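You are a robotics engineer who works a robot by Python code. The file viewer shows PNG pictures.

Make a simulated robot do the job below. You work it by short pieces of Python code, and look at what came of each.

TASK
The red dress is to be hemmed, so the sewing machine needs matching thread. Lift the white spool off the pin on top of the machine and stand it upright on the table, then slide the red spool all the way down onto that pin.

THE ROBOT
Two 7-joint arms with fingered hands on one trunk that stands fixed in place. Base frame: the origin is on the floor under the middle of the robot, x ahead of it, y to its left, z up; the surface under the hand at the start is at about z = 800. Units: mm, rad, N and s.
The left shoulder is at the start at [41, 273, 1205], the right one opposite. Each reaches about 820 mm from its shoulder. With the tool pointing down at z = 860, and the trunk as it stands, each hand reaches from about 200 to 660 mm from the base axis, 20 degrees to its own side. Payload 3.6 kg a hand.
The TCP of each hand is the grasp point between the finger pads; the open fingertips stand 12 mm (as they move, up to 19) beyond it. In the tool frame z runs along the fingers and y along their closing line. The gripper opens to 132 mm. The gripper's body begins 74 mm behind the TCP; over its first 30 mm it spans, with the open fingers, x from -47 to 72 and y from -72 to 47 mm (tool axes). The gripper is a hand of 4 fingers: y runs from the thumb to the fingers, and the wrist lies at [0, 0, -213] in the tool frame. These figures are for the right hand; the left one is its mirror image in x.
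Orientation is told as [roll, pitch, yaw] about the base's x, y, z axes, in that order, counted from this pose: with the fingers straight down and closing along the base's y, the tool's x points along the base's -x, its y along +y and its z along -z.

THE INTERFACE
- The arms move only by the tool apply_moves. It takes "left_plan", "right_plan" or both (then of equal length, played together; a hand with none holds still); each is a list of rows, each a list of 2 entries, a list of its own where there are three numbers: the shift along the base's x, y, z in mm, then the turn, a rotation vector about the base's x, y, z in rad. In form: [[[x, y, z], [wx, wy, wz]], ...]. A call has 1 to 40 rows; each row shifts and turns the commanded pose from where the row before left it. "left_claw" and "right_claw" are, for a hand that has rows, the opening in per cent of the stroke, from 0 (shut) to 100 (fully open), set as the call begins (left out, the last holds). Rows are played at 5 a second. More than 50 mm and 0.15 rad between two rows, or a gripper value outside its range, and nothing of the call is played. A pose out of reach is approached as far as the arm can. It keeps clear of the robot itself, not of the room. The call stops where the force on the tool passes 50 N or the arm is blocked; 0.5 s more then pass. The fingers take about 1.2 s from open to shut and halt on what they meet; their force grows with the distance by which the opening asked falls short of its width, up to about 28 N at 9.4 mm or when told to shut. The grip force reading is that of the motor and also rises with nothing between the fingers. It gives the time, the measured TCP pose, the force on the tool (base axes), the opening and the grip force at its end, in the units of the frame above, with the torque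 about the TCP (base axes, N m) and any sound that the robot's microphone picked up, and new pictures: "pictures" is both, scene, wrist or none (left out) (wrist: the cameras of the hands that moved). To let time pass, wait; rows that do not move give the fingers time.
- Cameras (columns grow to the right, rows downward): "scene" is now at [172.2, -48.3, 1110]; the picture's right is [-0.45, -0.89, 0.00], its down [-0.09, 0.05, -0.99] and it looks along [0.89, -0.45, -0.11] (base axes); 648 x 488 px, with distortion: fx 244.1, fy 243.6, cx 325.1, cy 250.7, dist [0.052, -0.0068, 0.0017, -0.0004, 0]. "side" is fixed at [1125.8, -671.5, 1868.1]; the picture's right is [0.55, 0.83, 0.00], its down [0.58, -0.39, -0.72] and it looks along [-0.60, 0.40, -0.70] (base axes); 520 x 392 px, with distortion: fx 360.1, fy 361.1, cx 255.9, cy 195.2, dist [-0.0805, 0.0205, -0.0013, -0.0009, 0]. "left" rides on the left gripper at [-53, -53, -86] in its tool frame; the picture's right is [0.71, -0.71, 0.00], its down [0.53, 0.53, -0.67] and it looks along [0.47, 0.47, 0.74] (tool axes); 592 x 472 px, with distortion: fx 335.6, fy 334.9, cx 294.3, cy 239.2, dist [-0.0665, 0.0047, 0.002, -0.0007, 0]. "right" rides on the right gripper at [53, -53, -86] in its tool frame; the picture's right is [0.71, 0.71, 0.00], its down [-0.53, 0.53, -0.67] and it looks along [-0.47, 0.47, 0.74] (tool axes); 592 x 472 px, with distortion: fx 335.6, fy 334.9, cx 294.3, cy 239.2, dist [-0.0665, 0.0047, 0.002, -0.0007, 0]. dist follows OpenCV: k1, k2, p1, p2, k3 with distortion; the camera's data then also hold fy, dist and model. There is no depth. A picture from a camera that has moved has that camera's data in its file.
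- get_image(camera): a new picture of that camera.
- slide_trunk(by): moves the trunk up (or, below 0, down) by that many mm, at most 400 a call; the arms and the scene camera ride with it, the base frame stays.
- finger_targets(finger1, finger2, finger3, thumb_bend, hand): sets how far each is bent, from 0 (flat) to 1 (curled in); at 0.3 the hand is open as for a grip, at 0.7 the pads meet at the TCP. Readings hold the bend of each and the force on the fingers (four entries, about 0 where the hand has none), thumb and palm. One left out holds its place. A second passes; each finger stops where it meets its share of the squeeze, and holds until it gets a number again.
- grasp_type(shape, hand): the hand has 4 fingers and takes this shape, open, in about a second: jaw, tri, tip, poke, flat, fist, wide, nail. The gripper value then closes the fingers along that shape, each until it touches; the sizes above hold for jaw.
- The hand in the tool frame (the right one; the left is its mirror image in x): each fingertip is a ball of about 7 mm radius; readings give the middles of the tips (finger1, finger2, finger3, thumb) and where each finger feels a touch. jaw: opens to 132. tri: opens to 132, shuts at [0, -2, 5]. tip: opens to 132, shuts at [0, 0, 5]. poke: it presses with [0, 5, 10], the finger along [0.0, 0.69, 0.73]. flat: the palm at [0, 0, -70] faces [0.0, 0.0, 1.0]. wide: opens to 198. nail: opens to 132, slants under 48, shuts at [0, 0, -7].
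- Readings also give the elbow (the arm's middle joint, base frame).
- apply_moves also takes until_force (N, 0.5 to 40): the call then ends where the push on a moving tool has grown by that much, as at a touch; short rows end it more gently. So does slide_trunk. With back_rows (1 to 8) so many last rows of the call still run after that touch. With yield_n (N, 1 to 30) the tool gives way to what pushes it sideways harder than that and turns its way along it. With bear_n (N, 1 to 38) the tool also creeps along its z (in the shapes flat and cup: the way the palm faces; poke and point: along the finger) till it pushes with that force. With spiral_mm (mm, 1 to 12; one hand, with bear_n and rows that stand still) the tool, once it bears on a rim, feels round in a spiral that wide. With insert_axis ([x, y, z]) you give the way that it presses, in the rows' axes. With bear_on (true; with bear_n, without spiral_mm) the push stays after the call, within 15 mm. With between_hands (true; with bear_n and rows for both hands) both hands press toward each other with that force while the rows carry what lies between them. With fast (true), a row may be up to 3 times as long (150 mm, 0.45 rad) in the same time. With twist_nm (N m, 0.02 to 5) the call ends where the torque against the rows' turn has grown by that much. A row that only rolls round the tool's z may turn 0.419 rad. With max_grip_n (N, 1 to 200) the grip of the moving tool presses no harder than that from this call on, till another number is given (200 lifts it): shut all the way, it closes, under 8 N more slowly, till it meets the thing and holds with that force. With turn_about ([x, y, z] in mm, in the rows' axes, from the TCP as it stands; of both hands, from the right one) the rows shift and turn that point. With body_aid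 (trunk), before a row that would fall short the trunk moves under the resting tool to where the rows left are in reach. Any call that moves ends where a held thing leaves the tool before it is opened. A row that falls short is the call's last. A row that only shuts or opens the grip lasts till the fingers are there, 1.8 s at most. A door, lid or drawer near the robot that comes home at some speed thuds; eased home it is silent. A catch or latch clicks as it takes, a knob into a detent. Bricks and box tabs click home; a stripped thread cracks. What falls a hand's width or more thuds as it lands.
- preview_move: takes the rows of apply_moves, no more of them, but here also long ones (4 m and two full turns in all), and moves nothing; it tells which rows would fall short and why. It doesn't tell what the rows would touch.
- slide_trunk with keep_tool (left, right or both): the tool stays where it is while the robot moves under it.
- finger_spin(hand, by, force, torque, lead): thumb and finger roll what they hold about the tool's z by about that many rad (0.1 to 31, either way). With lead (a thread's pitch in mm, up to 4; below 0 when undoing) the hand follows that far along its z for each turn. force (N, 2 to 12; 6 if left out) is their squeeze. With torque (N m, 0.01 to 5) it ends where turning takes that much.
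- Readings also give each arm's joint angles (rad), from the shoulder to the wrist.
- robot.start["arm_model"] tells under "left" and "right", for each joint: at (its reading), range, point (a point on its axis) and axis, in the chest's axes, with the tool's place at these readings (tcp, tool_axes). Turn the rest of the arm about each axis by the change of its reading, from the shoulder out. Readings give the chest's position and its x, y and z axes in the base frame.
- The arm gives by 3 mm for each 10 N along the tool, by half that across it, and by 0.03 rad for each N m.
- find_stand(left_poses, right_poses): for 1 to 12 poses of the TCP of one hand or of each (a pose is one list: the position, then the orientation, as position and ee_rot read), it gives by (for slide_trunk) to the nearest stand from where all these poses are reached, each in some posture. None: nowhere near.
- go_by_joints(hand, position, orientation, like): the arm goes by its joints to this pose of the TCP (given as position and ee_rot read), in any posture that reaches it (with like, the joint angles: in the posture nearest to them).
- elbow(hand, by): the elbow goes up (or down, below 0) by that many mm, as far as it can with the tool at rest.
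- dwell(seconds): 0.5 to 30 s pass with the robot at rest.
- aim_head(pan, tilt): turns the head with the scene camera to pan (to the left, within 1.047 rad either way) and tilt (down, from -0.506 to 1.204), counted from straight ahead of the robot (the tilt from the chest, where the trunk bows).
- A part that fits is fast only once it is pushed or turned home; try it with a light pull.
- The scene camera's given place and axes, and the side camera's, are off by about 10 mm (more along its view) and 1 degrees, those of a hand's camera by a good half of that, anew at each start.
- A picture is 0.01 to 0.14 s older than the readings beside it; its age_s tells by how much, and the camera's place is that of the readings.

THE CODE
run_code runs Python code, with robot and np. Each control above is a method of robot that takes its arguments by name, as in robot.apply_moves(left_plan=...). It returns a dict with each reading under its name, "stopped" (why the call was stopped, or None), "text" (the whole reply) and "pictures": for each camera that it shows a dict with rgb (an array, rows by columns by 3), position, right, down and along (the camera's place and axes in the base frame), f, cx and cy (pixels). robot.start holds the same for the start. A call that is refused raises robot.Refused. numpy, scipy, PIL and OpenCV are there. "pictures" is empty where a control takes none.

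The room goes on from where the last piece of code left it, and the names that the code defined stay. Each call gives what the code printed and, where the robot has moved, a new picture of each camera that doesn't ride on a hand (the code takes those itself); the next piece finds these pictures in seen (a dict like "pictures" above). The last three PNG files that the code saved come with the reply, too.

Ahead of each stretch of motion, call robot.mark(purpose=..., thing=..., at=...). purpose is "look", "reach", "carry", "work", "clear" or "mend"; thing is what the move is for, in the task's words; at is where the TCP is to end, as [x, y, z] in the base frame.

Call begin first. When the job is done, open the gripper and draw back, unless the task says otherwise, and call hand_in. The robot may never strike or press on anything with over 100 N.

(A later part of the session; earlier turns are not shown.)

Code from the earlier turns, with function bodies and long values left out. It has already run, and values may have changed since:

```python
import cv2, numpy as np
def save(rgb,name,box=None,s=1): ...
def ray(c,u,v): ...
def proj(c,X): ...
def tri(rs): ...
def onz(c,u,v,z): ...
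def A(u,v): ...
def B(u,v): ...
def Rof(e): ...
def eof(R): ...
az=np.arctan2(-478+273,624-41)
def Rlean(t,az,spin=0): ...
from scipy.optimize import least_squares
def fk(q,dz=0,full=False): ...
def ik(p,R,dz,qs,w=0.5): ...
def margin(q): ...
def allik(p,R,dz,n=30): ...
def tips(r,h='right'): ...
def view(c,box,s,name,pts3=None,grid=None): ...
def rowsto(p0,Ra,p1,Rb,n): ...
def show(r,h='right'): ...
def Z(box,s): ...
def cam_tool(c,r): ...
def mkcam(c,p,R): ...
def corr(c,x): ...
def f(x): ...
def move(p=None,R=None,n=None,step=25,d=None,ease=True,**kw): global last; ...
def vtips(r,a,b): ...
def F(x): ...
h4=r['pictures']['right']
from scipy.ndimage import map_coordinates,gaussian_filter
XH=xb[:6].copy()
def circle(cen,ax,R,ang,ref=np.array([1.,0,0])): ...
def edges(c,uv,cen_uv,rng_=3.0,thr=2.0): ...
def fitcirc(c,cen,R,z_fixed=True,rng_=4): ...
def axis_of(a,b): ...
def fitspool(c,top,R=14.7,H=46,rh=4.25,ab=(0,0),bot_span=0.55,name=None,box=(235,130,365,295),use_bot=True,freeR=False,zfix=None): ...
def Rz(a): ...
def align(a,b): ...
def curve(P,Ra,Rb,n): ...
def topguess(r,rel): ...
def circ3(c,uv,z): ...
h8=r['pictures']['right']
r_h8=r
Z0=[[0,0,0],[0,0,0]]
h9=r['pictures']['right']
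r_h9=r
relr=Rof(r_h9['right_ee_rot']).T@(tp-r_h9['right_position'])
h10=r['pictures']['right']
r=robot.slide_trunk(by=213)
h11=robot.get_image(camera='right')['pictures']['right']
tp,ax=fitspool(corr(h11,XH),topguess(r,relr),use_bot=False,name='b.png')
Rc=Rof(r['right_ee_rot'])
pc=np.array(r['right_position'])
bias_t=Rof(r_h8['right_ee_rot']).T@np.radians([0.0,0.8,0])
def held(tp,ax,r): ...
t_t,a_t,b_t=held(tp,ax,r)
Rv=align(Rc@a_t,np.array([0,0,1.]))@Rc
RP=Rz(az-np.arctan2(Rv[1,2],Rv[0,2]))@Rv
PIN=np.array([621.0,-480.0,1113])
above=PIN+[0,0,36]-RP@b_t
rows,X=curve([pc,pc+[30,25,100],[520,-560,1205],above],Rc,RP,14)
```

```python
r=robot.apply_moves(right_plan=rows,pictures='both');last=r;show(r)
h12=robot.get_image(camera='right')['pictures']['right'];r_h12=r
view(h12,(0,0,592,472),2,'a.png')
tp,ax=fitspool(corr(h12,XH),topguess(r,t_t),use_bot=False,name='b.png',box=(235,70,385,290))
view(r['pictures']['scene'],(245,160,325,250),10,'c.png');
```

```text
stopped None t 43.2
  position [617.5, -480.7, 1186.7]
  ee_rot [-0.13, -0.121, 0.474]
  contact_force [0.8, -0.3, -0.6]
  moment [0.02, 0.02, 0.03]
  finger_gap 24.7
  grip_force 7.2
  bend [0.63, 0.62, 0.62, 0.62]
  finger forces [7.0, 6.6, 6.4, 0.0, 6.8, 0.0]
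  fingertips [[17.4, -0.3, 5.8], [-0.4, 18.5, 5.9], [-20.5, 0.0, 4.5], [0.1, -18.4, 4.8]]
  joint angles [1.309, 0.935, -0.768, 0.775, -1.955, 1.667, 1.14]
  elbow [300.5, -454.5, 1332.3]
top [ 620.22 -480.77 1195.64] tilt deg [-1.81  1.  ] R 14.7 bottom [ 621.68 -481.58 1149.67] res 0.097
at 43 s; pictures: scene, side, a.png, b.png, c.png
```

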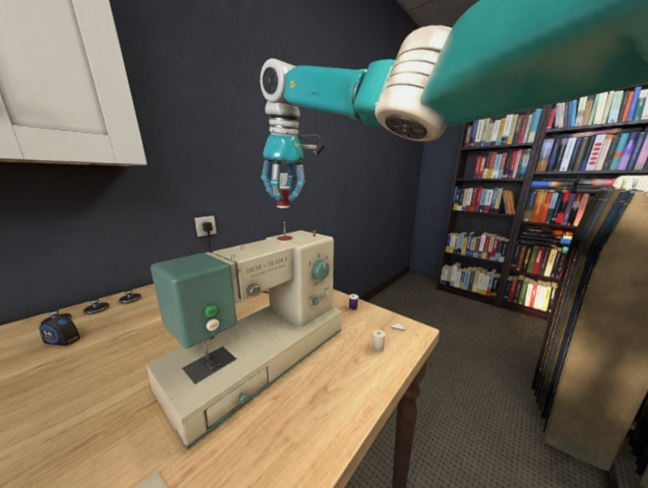

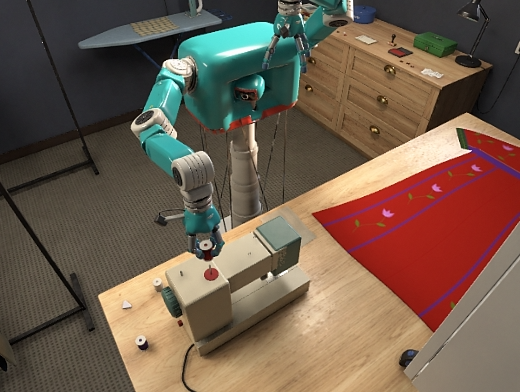

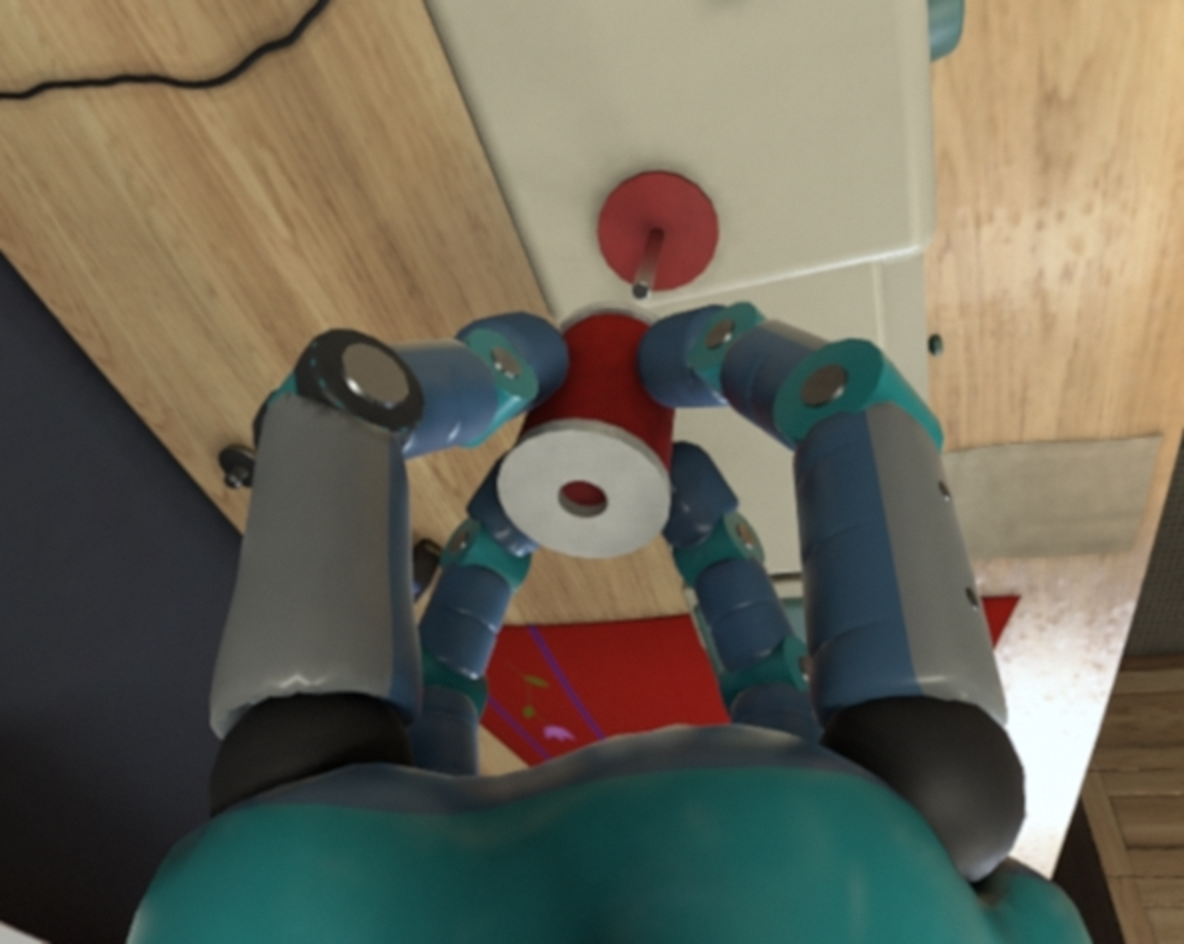

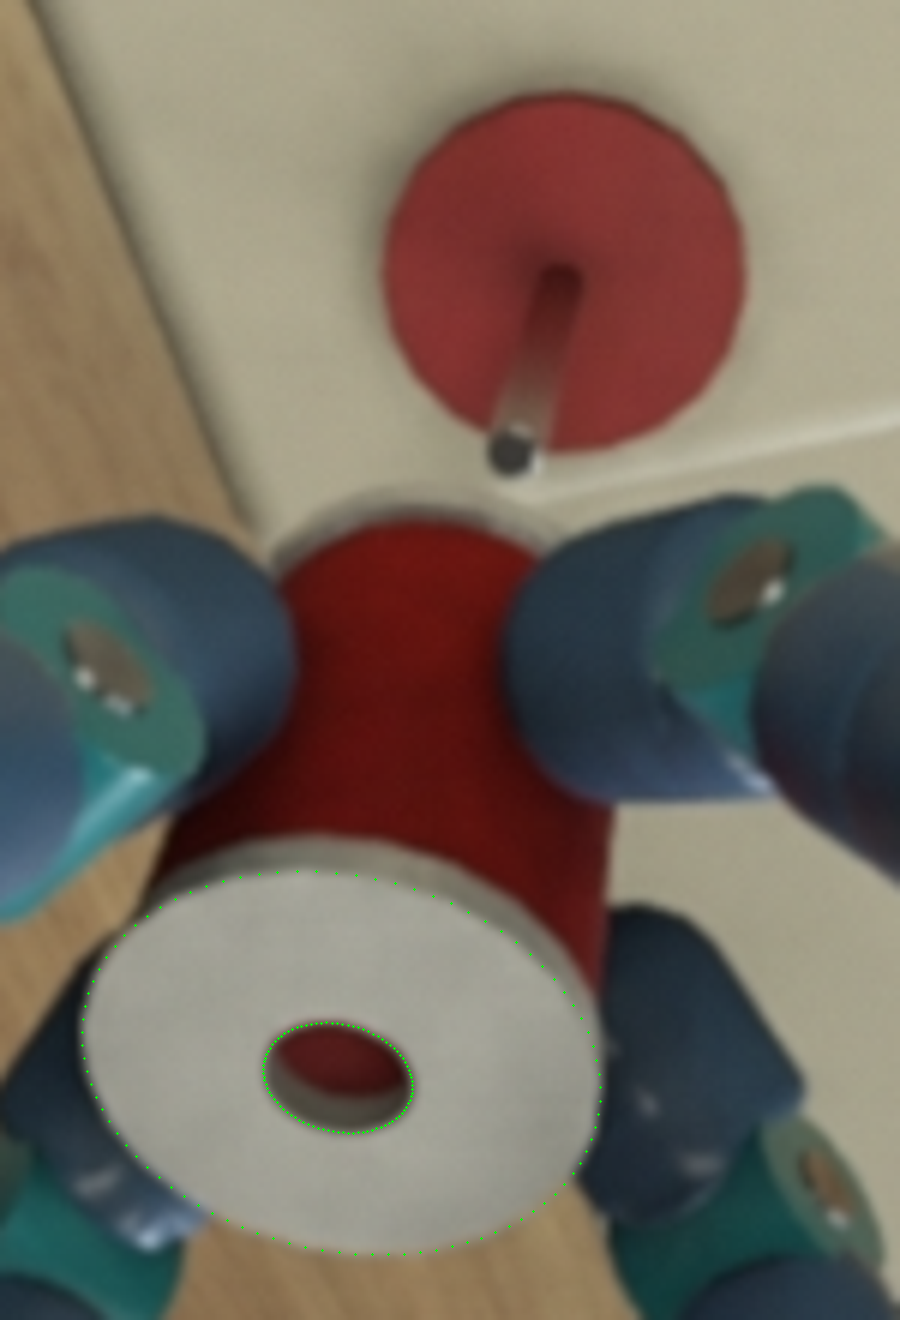

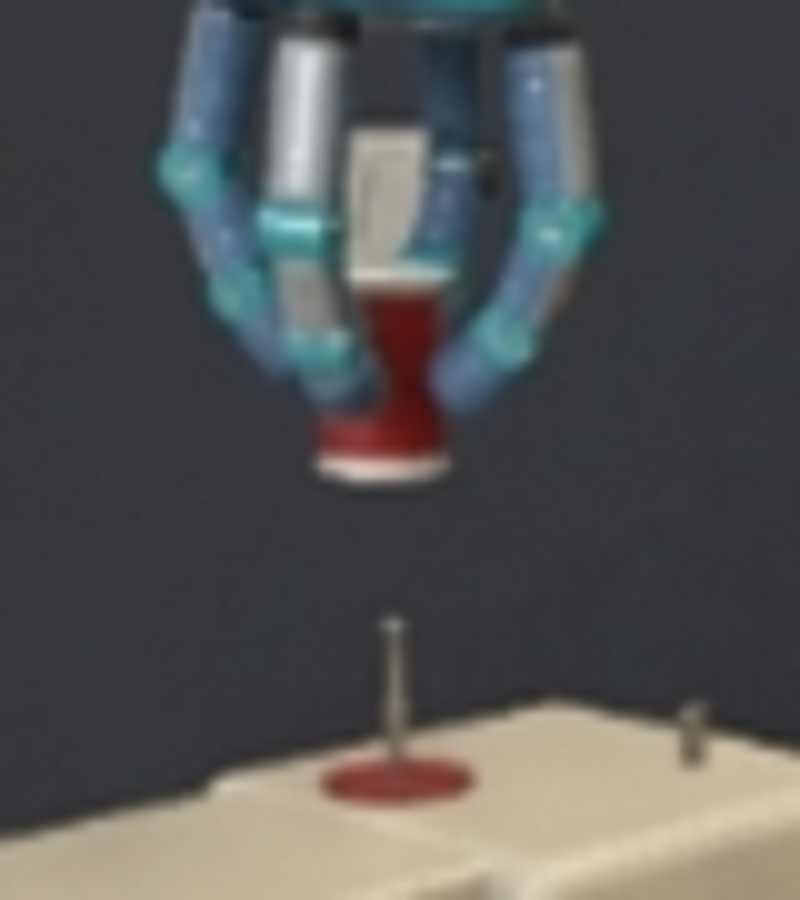

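```python
c=corr(h12,XH);y=Z((235,70),6)
for z in [1072.5,1074,1075.5]:
    print('felt',fitcirc(c,onz(c,*y(565,272),z),19))
print('foot',onz(c,*y(561,283),1074.5))
for z in [1112,1114,1116]: print('pin top',onz(c,*y(515,453),z))
# red/flange boundary at the spool's foot as a second measure of where its lower end is
def arcfit(c,uv,cen,ax,R):
    look=np.array(c['position'])-cen;look[2]=0;look/=np.linalg.norm(look)
    def f(x):
        u=proj(c,circle(np.r_[x,cen[2]],ax,R,np.linspace(-1.5,1.5,1201),look))
        i=np.linalg.norm(uv[:,None]-u[None,:-1],axis=2).argmin(1);t=u[i+1]-u[i];t/=np.linalg.norm(t,axis=1)[:,None];d=uv-u[i]
        return d[:,0]*t[:,1]-d[:,1]*t[:,0]
    s=least_squares(f,cen[:2],loss='soft_l1',f_scale=0.3);return s.x,np.abs(s.fun).mean()
def redarc(c,top,ax,depth=42.0,R=13.8):
    cen=top-ax*depth;look=np.array(c['position'])-cen;look[2]=0;look/=np.linalg.norm(look)
    u=proj(c,circle(cen,ax,R,np.linspace(-0.9,0.55,30),look))
    im=c['rgb'].astype(float);red=gaussian_filter(im[...,0]/(im.sum(2)+1),0.5)
    out=[]
    for p in u:
        ts=np.arange(-6,6,0.1);v=map_coordinates(red,[p[1]+ts,np.full_like(ts,p[0])],order=1)
        k=np.where(v>0.52)[0]
        if len(k) and k[0]>3: out.append([p[0],p[1]+ts[k[0]]])
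    return arcfit(c,np.array(out),cen,ax,R),len(out)
# calibrate this measure on the standing red spool
c8=corr(h8,XH);t8,_=fitspool(c8,np.array([335.3,-698.6,840.2]),use_bot=False)
print('standing',t8,redarc(c8,t8,np.array([0,0,1.])))
c9=corr(h9,XH);t9,_=fitspool(c9,np.array([336.3,-697,841.7]),use_bot=False)
print('standing2',t9,redarc(c9,t9,np.array([0,0,1.])))
print('held',tp,redarc(c,tp,ax))
```

```text
felt (array([ 621.78, -479.53, 1072.5 ]), np.float64(18.94450218254835), np.float64(0.13859183263611463), 72)
felt (array([ 621.47, -480.05, 1074.  ]), np.float64(18.804084040861575), np.float64(0.14648528212528156), 72)
felt (array([ 621.16, -480.56, 1075.5 ]), np.float64(18.66406161830113), np.float64(0.1464240200424225), 72)
foot [ 621.43 -480.   1074.5 ]
pin top [ 621.57 -479.05 1112.  ]
pin top [ 621.06 -479.91 1114.  ]
pin top [ 620.55 -480.77 1116.  ]
top [ 335.28 -698.66  840.25] tilt deg [-0.04  0.77] R 14.7 bottom [ 335.31 -699.27  794.25] res 0.1
standing [ 335.28 -698.66  840.25] ((array([ 336.31, -698.75]), np.float64(0.17499044328129265)), 27)
top [ 336.36 -697.02  841.73] tilt deg [0.4  1.13] R 14.7 bottom [ 336.04 -697.93  795.74] res 0.112
standing2 [ 336.36 -697.02  841.73] ((array([ 337.43, -696.62]), np.float64(0.14059307797495965)), 13)
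held [ 620.22 -480.77 1195.64] ((array([ 622.26, -480.23]), np.float64(0.09882585492541253)), 17)
at 43 s; pictures: none, as the robot has not moved
```

```python
t_t,a_t,b_t=held(tp,ax,r_h12)
Rc=Rof(last['right_ee_rot']);pc=np.array(last['right_position'])
Rv=align(Rc@a_t,np.array([0,0,1.]))@Rc
print('lean',np.degrees(np.arccos(-Rv[2,2])),'bottom now',pc+Rc@b_t)
goal=np.array([621.3,-480.1,1121.5])-Rv@b_t;print(goal)
r=move(goal,Rv,n=5,pictures='both')
h13=robot.get_image(camera='right')['pictures']['right'];r_h13=r
c=corr(h13,XH)
tp,ax=fitspool(c,topguess(r,t_t),use_bot=False,name='b.png',box=(235,90,385,290))
print('arc',redarc(c,tp,ax))
view(r['pictures']['scene'],(255,185,315,250),14,'c.png');
```

```text
lean 8.702299035340161 bottom now [ 621.36 -481.   1150.66]
[ 618.35 -479.98 1157.63]
stopped None t 44.7
  position [620.6, -480.1, 1155.7]
  ee_rot [-0.114, -0.106, 0.473]
  contact_force [0.2, 0.3, 0.1]
  moment [0.01, 0.01, -0.02]
  finger_gap 24.3
  grip_force 6.8
  bend [0.63, 0.62, 0.62, 0.62]
  finger forces [6.8, 6.3, 5.9, 0.0, 6.8, 0.0]
  fingertips [[17.4, -0.3, 5.8], [-0.4, 18.5, 5.9], [-20.5, 0.0, 4.5], [0.1, -18.4, 4.8]]
  joint angles [1.278, 0.904, -0.78, 0.733, -1.953, 1.628, 1.124]
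  elbow [303.8, -450.3, 1319.7]
top [ 621.51 -479.24 1165.97] tilt deg [-0.24  0.93] R 14.7 bottom [ 621.71 -479.99 1119.98] res 0.096
arc ((array([ 623.31, -479.46]), np.float64(0.1593654381838113)), 5)
at 45 s; pictures: scene, side, b.png, c.png
```

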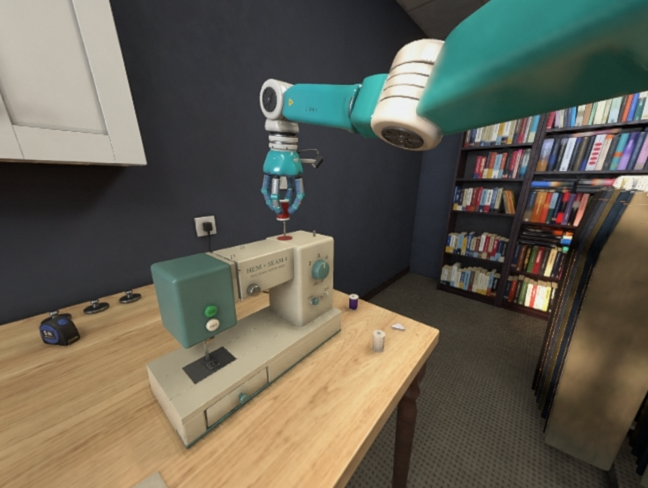

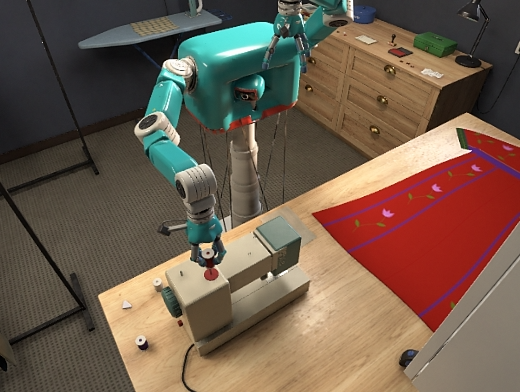

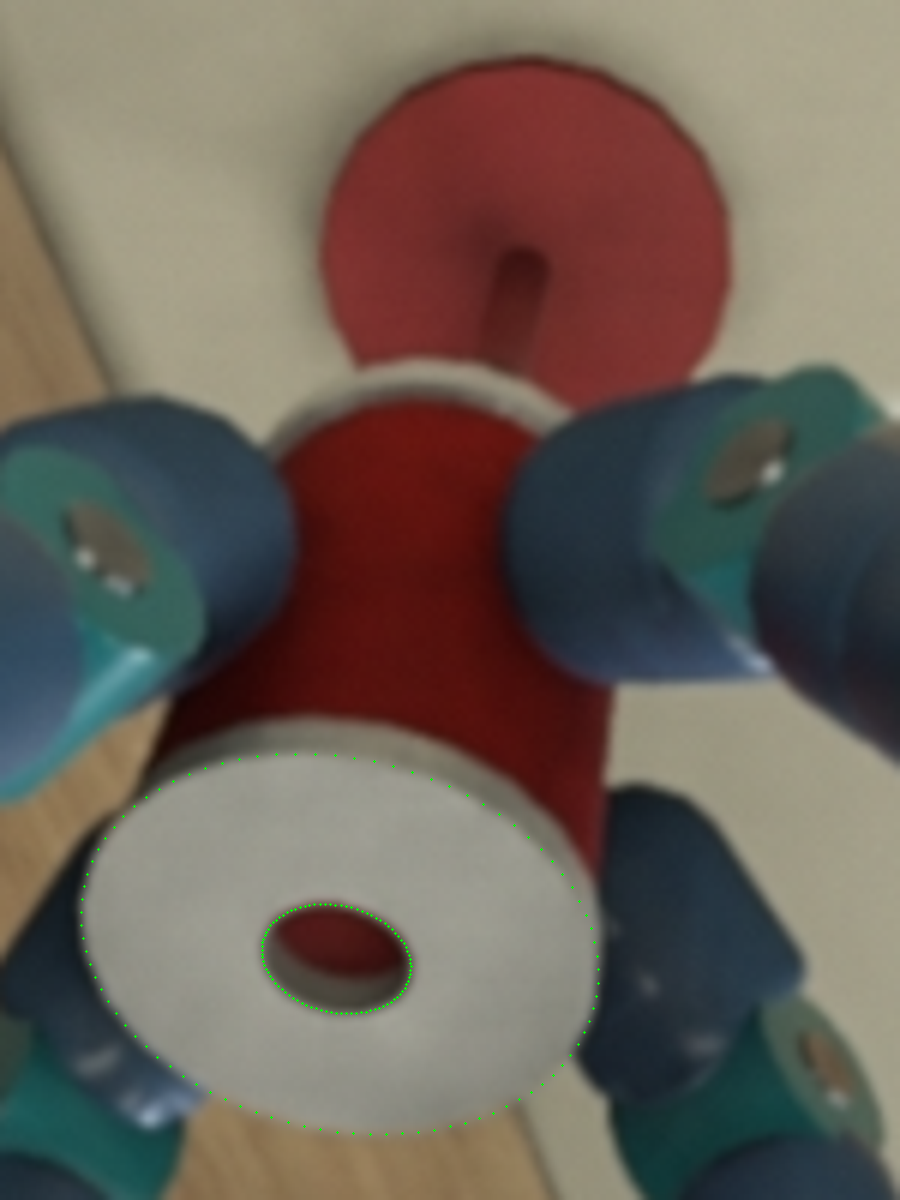

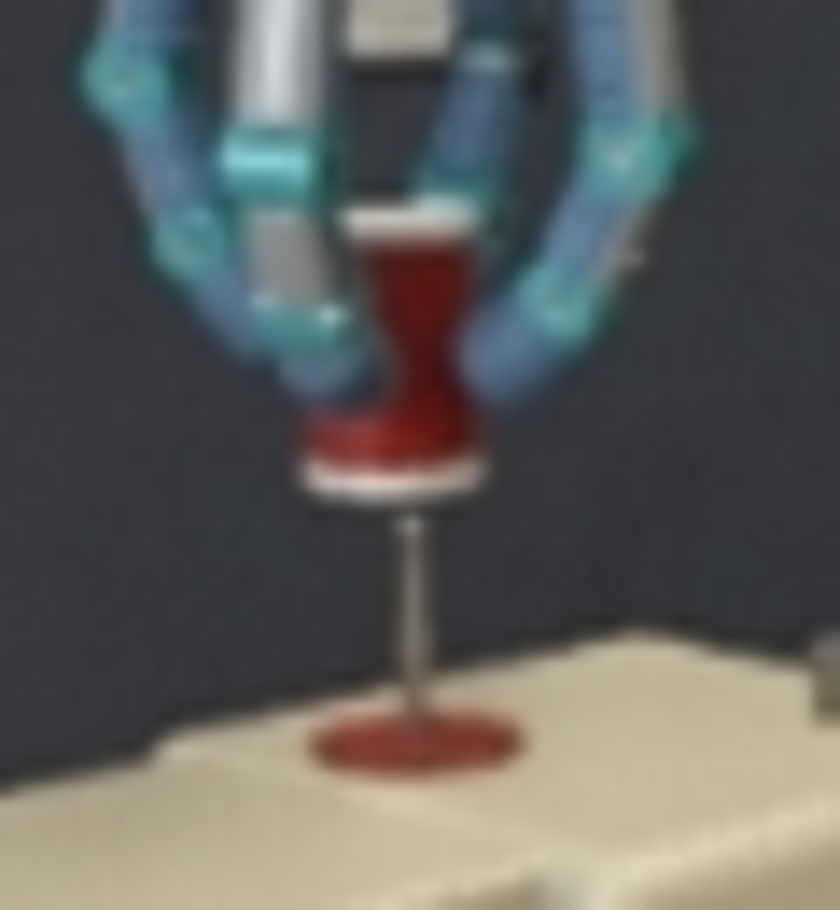

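```python
y=Z((235,90),6)
def feltfit(c,z,R0_=18.8,cen=None):
    look=np.array(c['position'])-cen;look[2]=0;look/=np.linalg.norm(look)
    R=R0_
    for it in range(3):
        E=edges(c,proj(c,circle(np.r_[cen[:2],z],np.array([0,0,1.]),R,np.linspace(-1.9,1.9,60),look)),None,3)
        Q=np.array([onz(c,u,v,z) for u,v in E])
        s=least_squares(lambda x:np.linalg.norm(Q[:,:2]-x[:2],axis=1)-x[2],[cen[0],cen[1],R],loss='cauchy',f_scale=0.2)
        cen=np.r_[s.x[:2],z];R=s.x[2]
    return cen,R
for hh,nm in [(h4,'h4'),(h12,'h12'),(h13,'h13')]:
    for z in [1072.5,1075]:
        print(nm,feltfit(corr(hh,XH),z,cen=np.array([621.4,-480,z])))
print('foot',onz(c,*y(523,270),1074.5))
E=np.array([y(*p) for p in [(290,420),(330,385),(375,364),(420,357),(470,364),(520,381),(565,405)]])
print('bottom flange arc',arcfit(c,E,tp-45*ax,ax,14.7))
ims=[robot.get_image(camera='scene')['pictures']['scene'] for i in range(4)]
m=np.mean([i['rgb'].astype(float) for i in ims],0)
np.set_printoptions(precision=0,suppress=True,linewidth=200)
print(np.arange(273,295))
for v in range(212,238): print(v,m[v,273:295,0])
np.set_printoptions(precision=2,suppress=True,linewidth=160)
cc=dict(ims[0]);cc['rgb']=m.astype(np.uint8);view(cc,(265,195,305,245),20,'a.png');
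```

```text
h4 (array([ 621.29, -479.24, 1072.5 ]), np.float64(18.8151476833402))
h4 (array([ 620.75, -480.08, 1075.  ]), np.float64(18.57921790728058))
h12 (array([ 621.6 , -479.82, 1072.5 ]), np.float64(18.723979203123452))
h12 (array([ 621.09, -480.68, 1075.  ]), np.float64(18.49511163226365))
h13 (array([ 620.38, -479.31, 1072.5 ]), np.float64(18.806342551092012))
h13 (array([ 619.84, -480.29, 1075.  ]), np.float64(18.54128115828358))
foot [ 620.21 -479.46 1074.5 ]
bottom flange arc (array([ 621.63, -479.11]), np.float64(0.3626497543932338))
[273 274 275 276 277 278 279 280 281 282 283 284 285 286 287 288 289 290 291 292 293 294]
212 [50. 49. 64. 78. 82. 76. 63. 50. 49. 64. 75. 78. 78. 70. 64. 72. 80. 76. 69. 62. 55. 48.]
213 [53. 52. 54. 64. 72. 65. 57. 54. 61. 76. 82. 84. 84. 77. 67. 65. 68. 66. 61. 55. 51. 50.]
214 [54. 54. 55. 65. 82. 86. 83. 84. 92. 98. 95. 94. 92. 85. 74. 67. 64. 57. 52. 50. 51. 52.]
215 [ 54.  56.  59.  74.  96. 112. 117. 125. 130. 120. 110. 105.  99.  91.  80.  73.  66.  57.  52.  51.  52.  53.]
216 [ 54.  54.  59.  75. 100. 118. 130. 138. 140. 130. 119. 113. 105.  93.  81.  76.  68.  57.  52.  52.  52.  53.]
217 [ 54.  54.  58.  83. 118. 126. 128. 134. 134. 121. 114. 115. 106. 102. 100. 102.  84.  59.  53.  52.  54.  53.]
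218 [ 52.  52.  58.  99. 158. 164. 156. 162. 163. 146. 142. 146. 138. 142. 146. 141. 102.  61.  52.  53.  54.  53.]
219 [ 53.  52.  55.  86. 153. 190. 197. 210. 217. 211. 203. 193. 176. 165. 152. 127.  83.  54.  52.  53.  53.  54.]
220 [ 53.  53.  52.  57.  80. 108. 116. 135. 145. 143. 137. 125. 111.  96.  80.  68.  56.  52.  52.  52.  53.  54.]
221 [53. 52. 53. 52. 51. 54. 57. 63. 66. 66. 74. 79. 62. 54. 51. 51. 51. 52. 52. 54. 53. 54.]
222 [ 52.  52.  52.  53.  52.  53.  52.  52.  50.  56.  93. 125.  78.  53.  52.  52.  53.  52.  52.  52.  52.  52.]
223 [ 52.  52.  52.  53.  53.  53.  54.  54.  54.  54.  75. 103.  72.  54.  53.  52.  52.  52.  52.  52.  52.  52.]
224 [52. 53. 52. 53. 53. 54. 54. 54. 54. 53. 68. 97. 72. 54. 53. 52. 52. 52. 52. 51. 52. 52.]
225 [ 52.  52.  53.  53.  54.  54.  53.  53.  53.  54.  71. 105.  74.  55.  54.  54.  53.  52.  51.  50.  52.  52.]
226 [ 52.  53.  53.  54.  54.  53.  53.  54.  53.  54.  72. 111.  78.  54.  54.  54.  52.  52.  52.  51.  52.  51.]
227 [ 54.  53.  54.  54.  53.  52.  53.  53.  53.  53.  72. 113.  79.  55.  53.  52.  52.  52.  51.  52.  51.  51.]
228 [ 53.  54.  53.  54.  53.  53.  52.  52.  52.  52.  73. 113.  80.  54.  52.  53.  52.  51.  51.  52.  51.  52.]
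229 [ 53.  53.  53.  53.  53.  52.  52.  52.  51.  52.  78. 116.  83.  54.  52.  52.  52.  52.  52.  52.  51.  50.]
230 [ 54.  53.  53.  52.  53.  52.  51.  52.  52.  54.  79. 114.  90.  59.  52.  51.  50.  51.  50.  51.  51.  52.]
231 [ 53.  52.  53.  52.  53.  53.  52.  52.  52.  55.  82. 113.  90.  57.  49.  51.  56.  58.  64.  77.  88.  99.]
232 [ 53.  52.  52.  52.  54.  54.  54.  53.  51.  53.  77. 108.  88.  67.  70.  81.  99. 111. 123. 143. 161. 178.]
233 [ 53.  53.  52.  51.  52.  51.  50.  50.  60.  73.  85. 105. 109. 121. 138. 147. 160. 170. 176. 180. 183. 187.]
234 [ 52.  54.  54.  55.  62.  74.  84.  95. 119. 143. 136. 116. 138. 166. 176. 176. 178. 181. 184. 185. 185. 186.]
235 [ 67.  82.  95. 105. 124. 148. 168. 183. 184. 178. 155. 121. 134. 160. 169. 170. 174. 181. 184. 187. 187. 188.]
236 [128. 150. 168. 179. 179. 176. 164. 162. 156. 144. 131. 115. 112. 121. 132. 133. 138. 150. 159. 180. 189. 190.]
237 [178. 182. 186. 184. 154. 138. 130. 132. 132. 128. 124. 120. 116. 118. 121. 122. 122. 120. 126. 165. 190. 192.]
at 45 s; pictures: a.png
```

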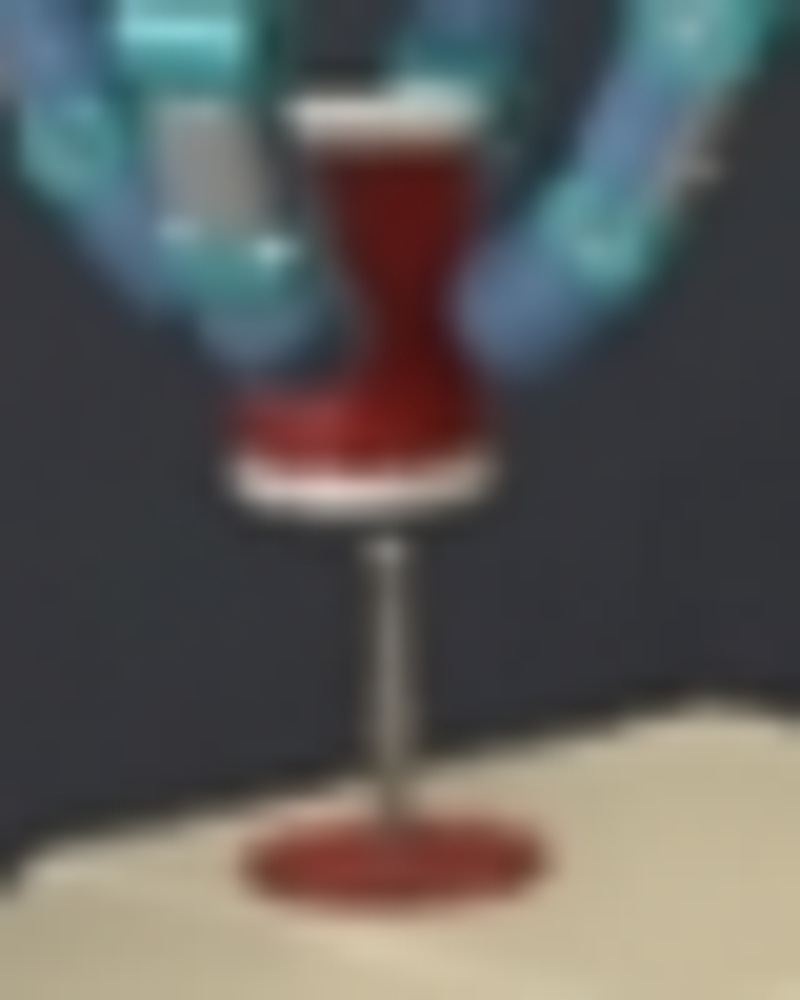

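```python
def check():
    h=robot.get_image(camera='right')['pictures']['right'];c=corr(h,XH)
    tp,ax=fitspool(c,topguess(last,t_t),use_bot=False,name='b.png',box=(235,90,385,290))
    f,_=feltfit(c,1074,cen=np.array([620.8,-480,1074]))
    t,a,b=held(tp,ax,last);bot=np.array(last['right_position'])+Rof(last['right_ee_rot'])@b
    print('felt',f,'bottom',bot,'offset',(bot-f)[:2])
    ims=[robot.get_image(camera='scene')['pictures']['scene'] for i in range(4)]
    m=np.mean([i['rgb'].astype(float) for i in ims],0)
    cc=dict(ims[0]);cc['rgb']=m.astype(np.uint8);view(cc,(265,195,305,245),20,'a.png')
    return m,tp,ax
r=move(d=[-1.8,-1.7,-3],n=2)
m,tp,ax=check()
np.set_printoptions(precision=0,suppress=True,linewidth=200)
print(np.arange(273,295))
for v in range(216,226): print(v,m[v,273:295,0])
np.set_printoptions(precision=2,suppress=True,linewidth=160)
```

```text
stopped None t 45.6
  position [617.9, -481.6, 1152.5]
  ee_rot [-0.114, -0.107, 0.47]
  contact_force [0.5, 0.5, -0.8]
  moment [0.0, 0.0, -0.02]
  finger_gap 24.5
  grip_force 6.9
  bend [0.63, 0.62, 0.62, 0.62]
  finger forces [7.0, 6.4, 6.3, 0.0, 6.8, 0.1]
  fingertips [[17.4, -0.3, 5.8], [-0.4, 18.5, 5.9], [-20.5, 0.0, 4.5], [0.1, -18.4, 4.8]]
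  joint angles [1.264, 0.916, -0.777, 0.757, -1.95, 1.627, 1.133]
  elbow [302.0, -452.6, 1316.5]
top [ 619.98 -482.11 1163.59] tilt deg [-0.6   0.64] R 14.7 bottom [ 620.46 -482.63 1117.6 ] res 0.092
felt [ 621.2  -480.88 1074.  ] bottom [ 620.17 -482.06 1118.59] offset [-1.03 -1.17]
[273 274 275 276 277 278 279 280 281 282 283 284 285 286 287 288 289 290 291 292 293 294]
216 [ 54.  54.  55.  57.  72.  98. 114. 113. 110. 112. 113. 107. 104. 103.  98.  87.  76.  70.  58.  52.  52.  52.]
217 [ 54.  54.  55.  58.  73. 100. 121. 133. 137. 135. 128. 120. 114. 111. 104.  90.  78.  71.  59.  54.  53.  54.]
218 [ 52.  55.  54.  56.  69. 106. 126. 130. 134. 134. 127. 118. 112. 107.  99.  86.  83.  81.  58.  54.  54.  54.]
219 [ 53.  54.  54.  53.  76. 141. 159. 158. 158. 158. 152. 146. 140. 132. 126. 110. 114. 122.  70.  52.  54.  54.]
220 [ 52.  53.  52.  53.  70. 136. 184. 210. 210. 212. 205. 198. 191. 180. 176. 154. 132. 108.  64.  52.  54.  53.]
221 [ 53.  54.  53.  52.  54.  74. 104. 126. 128. 132. 133. 133. 123. 114. 110.  96.  80.  65.  53.  53.  53.  53.]
222 [ 53.  52.  53.  53.  52.  52.  54.  59.  59.  64.  91. 119.  80.  58.  57.  55.  52.  52.  52.  52.  53.  52.]
223 [52. 52. 53. 53. 53. 53. 53. 53. 52. 52. 70. 95. 68. 52. 52. 52. 52. 52. 52. 52. 52. 52.]
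224 [52. 52. 52. 53. 53. 52. 53. 54. 54. 54. 66. 94. 70. 54. 54. 53. 53. 52. 51. 51. 50. 51.]
225 [ 53.  52.  53.  52.  54.  53.  53.  53.  54.  54.  68. 101.  73.  54.  54.  53.  52.  52.  50.  51.  52.  51.]
at 46 s; pictures: scene, side, b.png, a.png
```

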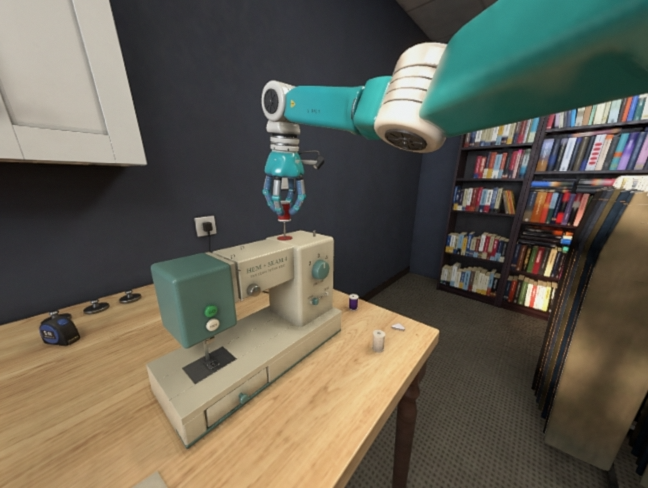

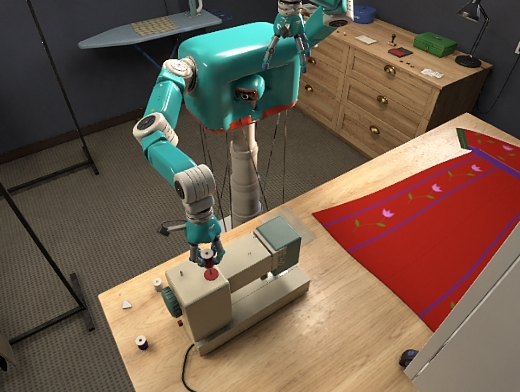

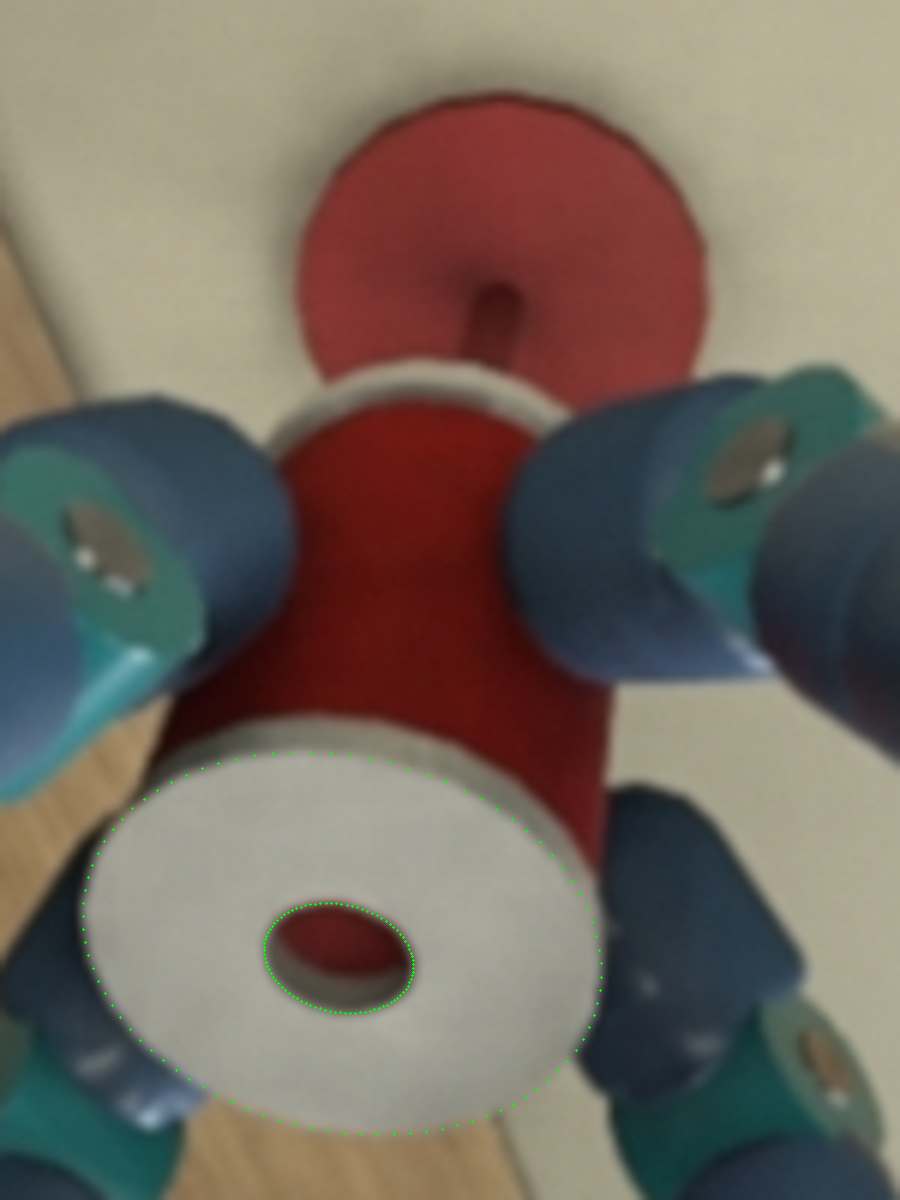

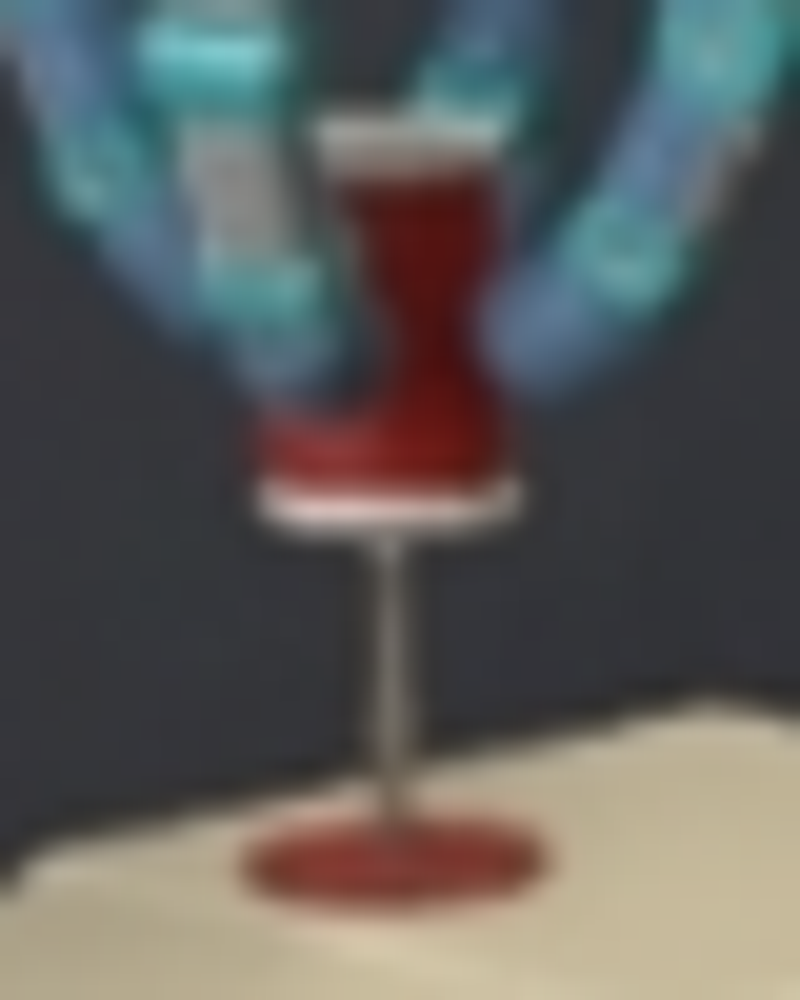

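```python
robot.mark(purpose="work",thing="red spool onto the pin",at=[618.3,-481.6,1108])
rows=[[[0.4,-0.1,-2],[0,0,0]]]+[[[0,0,-2.5],[0,0,0]]]*4+[[[0,0,-5],[0,0,0]]]*5+[[[0,0,-2.5],[0,0,0]]]*5
r=robot.apply_moves(right_plan=rows,until_force=3,pictures='both');last=r;show(r)
h15=robot.get_image(camera='right')['pictures']['right'];c=corr(h15,XH)
tp,ax=fitspool(c,topguess(last,t_t),use_bot=False,name='b.png',box=(235,110,385,300))
view(robot.get_image(camera='scene')['pictures']['scene'],(260,200,310,250),16,'a.png');
```

```text
stopped stopped in row 15 (right hand): the force on the tool changed by as much as was asked; the commanded pose now lies on the row's line, as far along as the tool got t 49.1
  position [617.0, -482.4, 1108.6]
  ee_rot [-0.114, -0.108, 0.471]
  contact_force [-0.4, 0.0, -0.3]
  moment [0.0, -0.01, 0.01]
  finger_gap 25.3
  grip_force 8.6
  bend [0.63, 0.63, 0.62, 0.62]
  finger forces [8.2, 7.7, 7.3, 0.0, 8.5, 0.0]
  fingertips [[17.5, 0.8, 5.1], [-0.1, 19.2, 4.7], [-20.5, 0.0, 4.5], [0.1, -18.4, 4.8]]
  joint angles [1.19, 0.899, -0.785, 0.768, -1.951, 1.55, 1.141]
  elbow [297.4, -455.0, 1292.1]
top [ 620.53 -481.61 1119.59] tilt deg [-0.36  1.1 ] R 14.7 bottom [ 620.82 -482.5  1073.6 ] res 0.098
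at 49 s; pictures: scene, side, b.png, a.png
```

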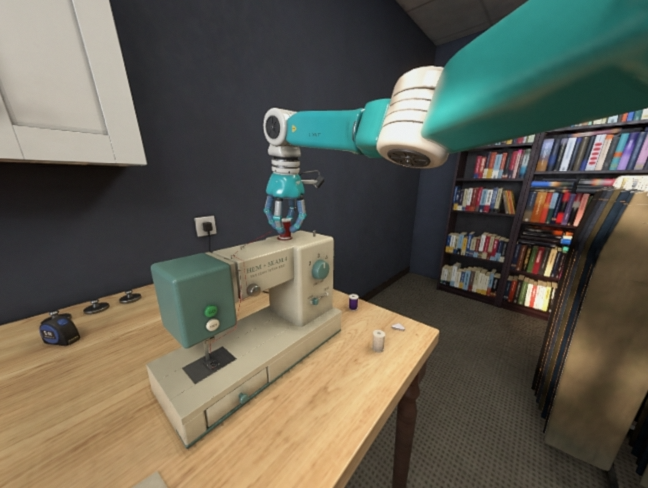

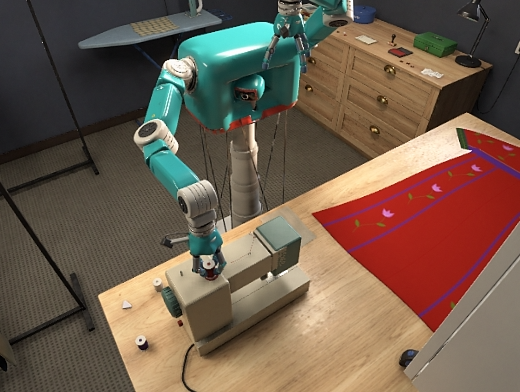

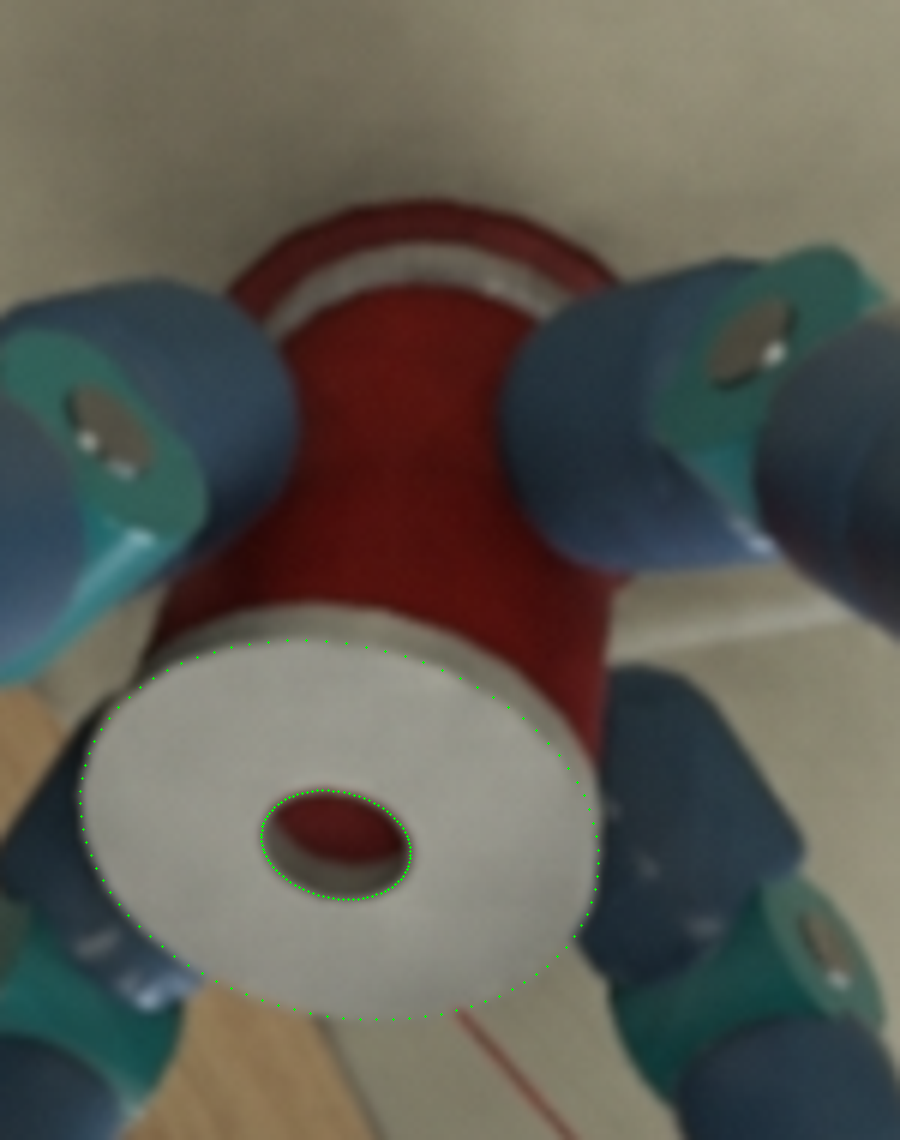

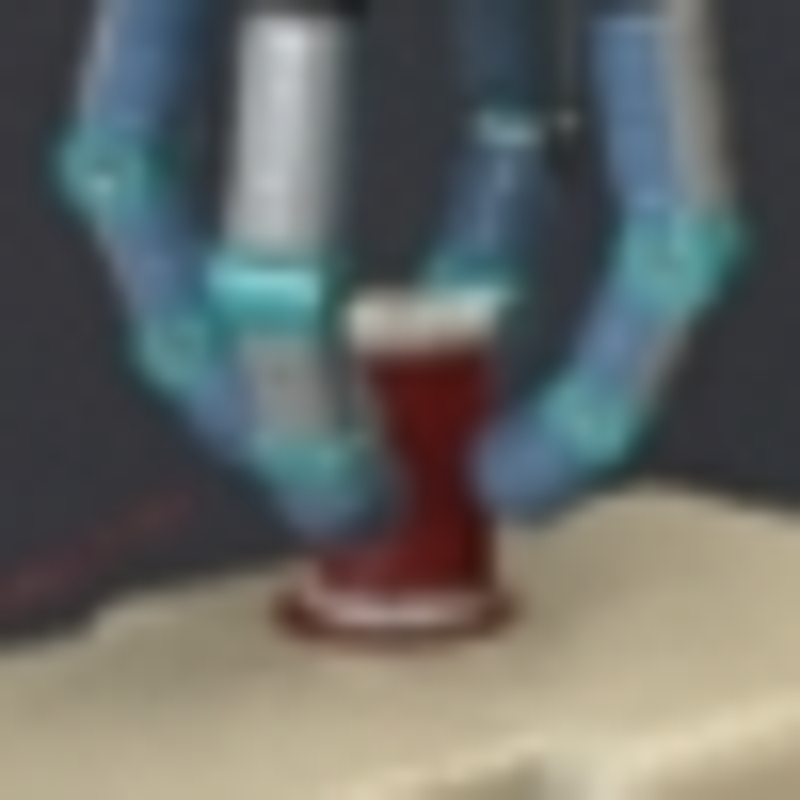

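```python
robot.mark(purpose="clear",thing="red spool",at=[510,-520,1225])
r=robot.apply_moves(right_plan=[Z0],right_claw=60);last=r;show(r)
pc=np.array(last['right_position']);Rc=Rof(last['right_ee_rot'])
rows1=[[[0,0,10],[0,0,0]],[[-1,0,18],[0,0,0]],[[-2,0,22],[0,0,0]]]
rows2,X=curve([pc+[-3,0,50],pc+[-8,-2,100],[560,-500,1222],[510,-520,1225]],Rc,Rc,6)
if r['right_finger_gap']>60:
    r=robot.apply_moves(right_plan=rows1+rows2,right_claw=100,pictures='both');last=r;show(r)
scE=robot.get_image(camera='scene')['pictures']['scene'];sdE=robot.get_image(camera='side')['pictures']['side']
view(scE,(230,190,450,370),5,'a.png');view(sdE,(85,215,315,365),5,'b.png')
view(robot.get_image(camera='right')['pictures']['right'],(0,0,592,472),2,'c.png');
```

```text
stopped None t 50.6
  position [618.5, -482.4, 1108.5]
  ee_rot [-0.114, -0.107, 0.471]
  contact_force [0.3, 0.6, 0.8]
  moment [0.01, 0.03, -0.01]
  finger_gap 78.3
  grip_force 0.1
  bend [0.46, 0.46, 0.46, 0.46]
  finger forces [0.0, 0.0, 0.0, 0.0, 0.0, 0.0]
  fingertips [[46.4, 0.3, 4.1], [-0.3, 46.4, 4.7], [-45.7, -0.2, 5.1], [-0.4, -45.9, 5.0]]
  joint angles [1.194, 0.894, -0.787, 0.757, -1.951, 1.548, 1.138]
  elbow [297.8, -452.4, 1291.3]
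stopped None t 53.0
  position [509.9, -520.5, 1225.4]
  ee_rot [-0.116, -0.109, 0.47]
  contact_force [0.3, -0.2, 0.3]
  moment [-0.02, 0.01, 0.01]
  finger_gap 131.1
  grip_force 0.1
  bend [0.3, 0.3, 0.3, 0.31]
  finger forces [0.1, 0.0, 0.0, 0.0, 0.0, 0.0]
  fingertips [[72.5, 0.1, 3.9], [-0.1, 72.8, 6.4], [-71.9, -0.8, 5.4], [0.0, -72.3, 4.9]]
  joint angles [1.082, 1.323, -0.639, 1.337, -1.73, 1.796, 1.316]
  elbow [203.5, -544.9, 1340.8]
at 53 s; pictures: scene, side, a.png, b.png, c.png
```

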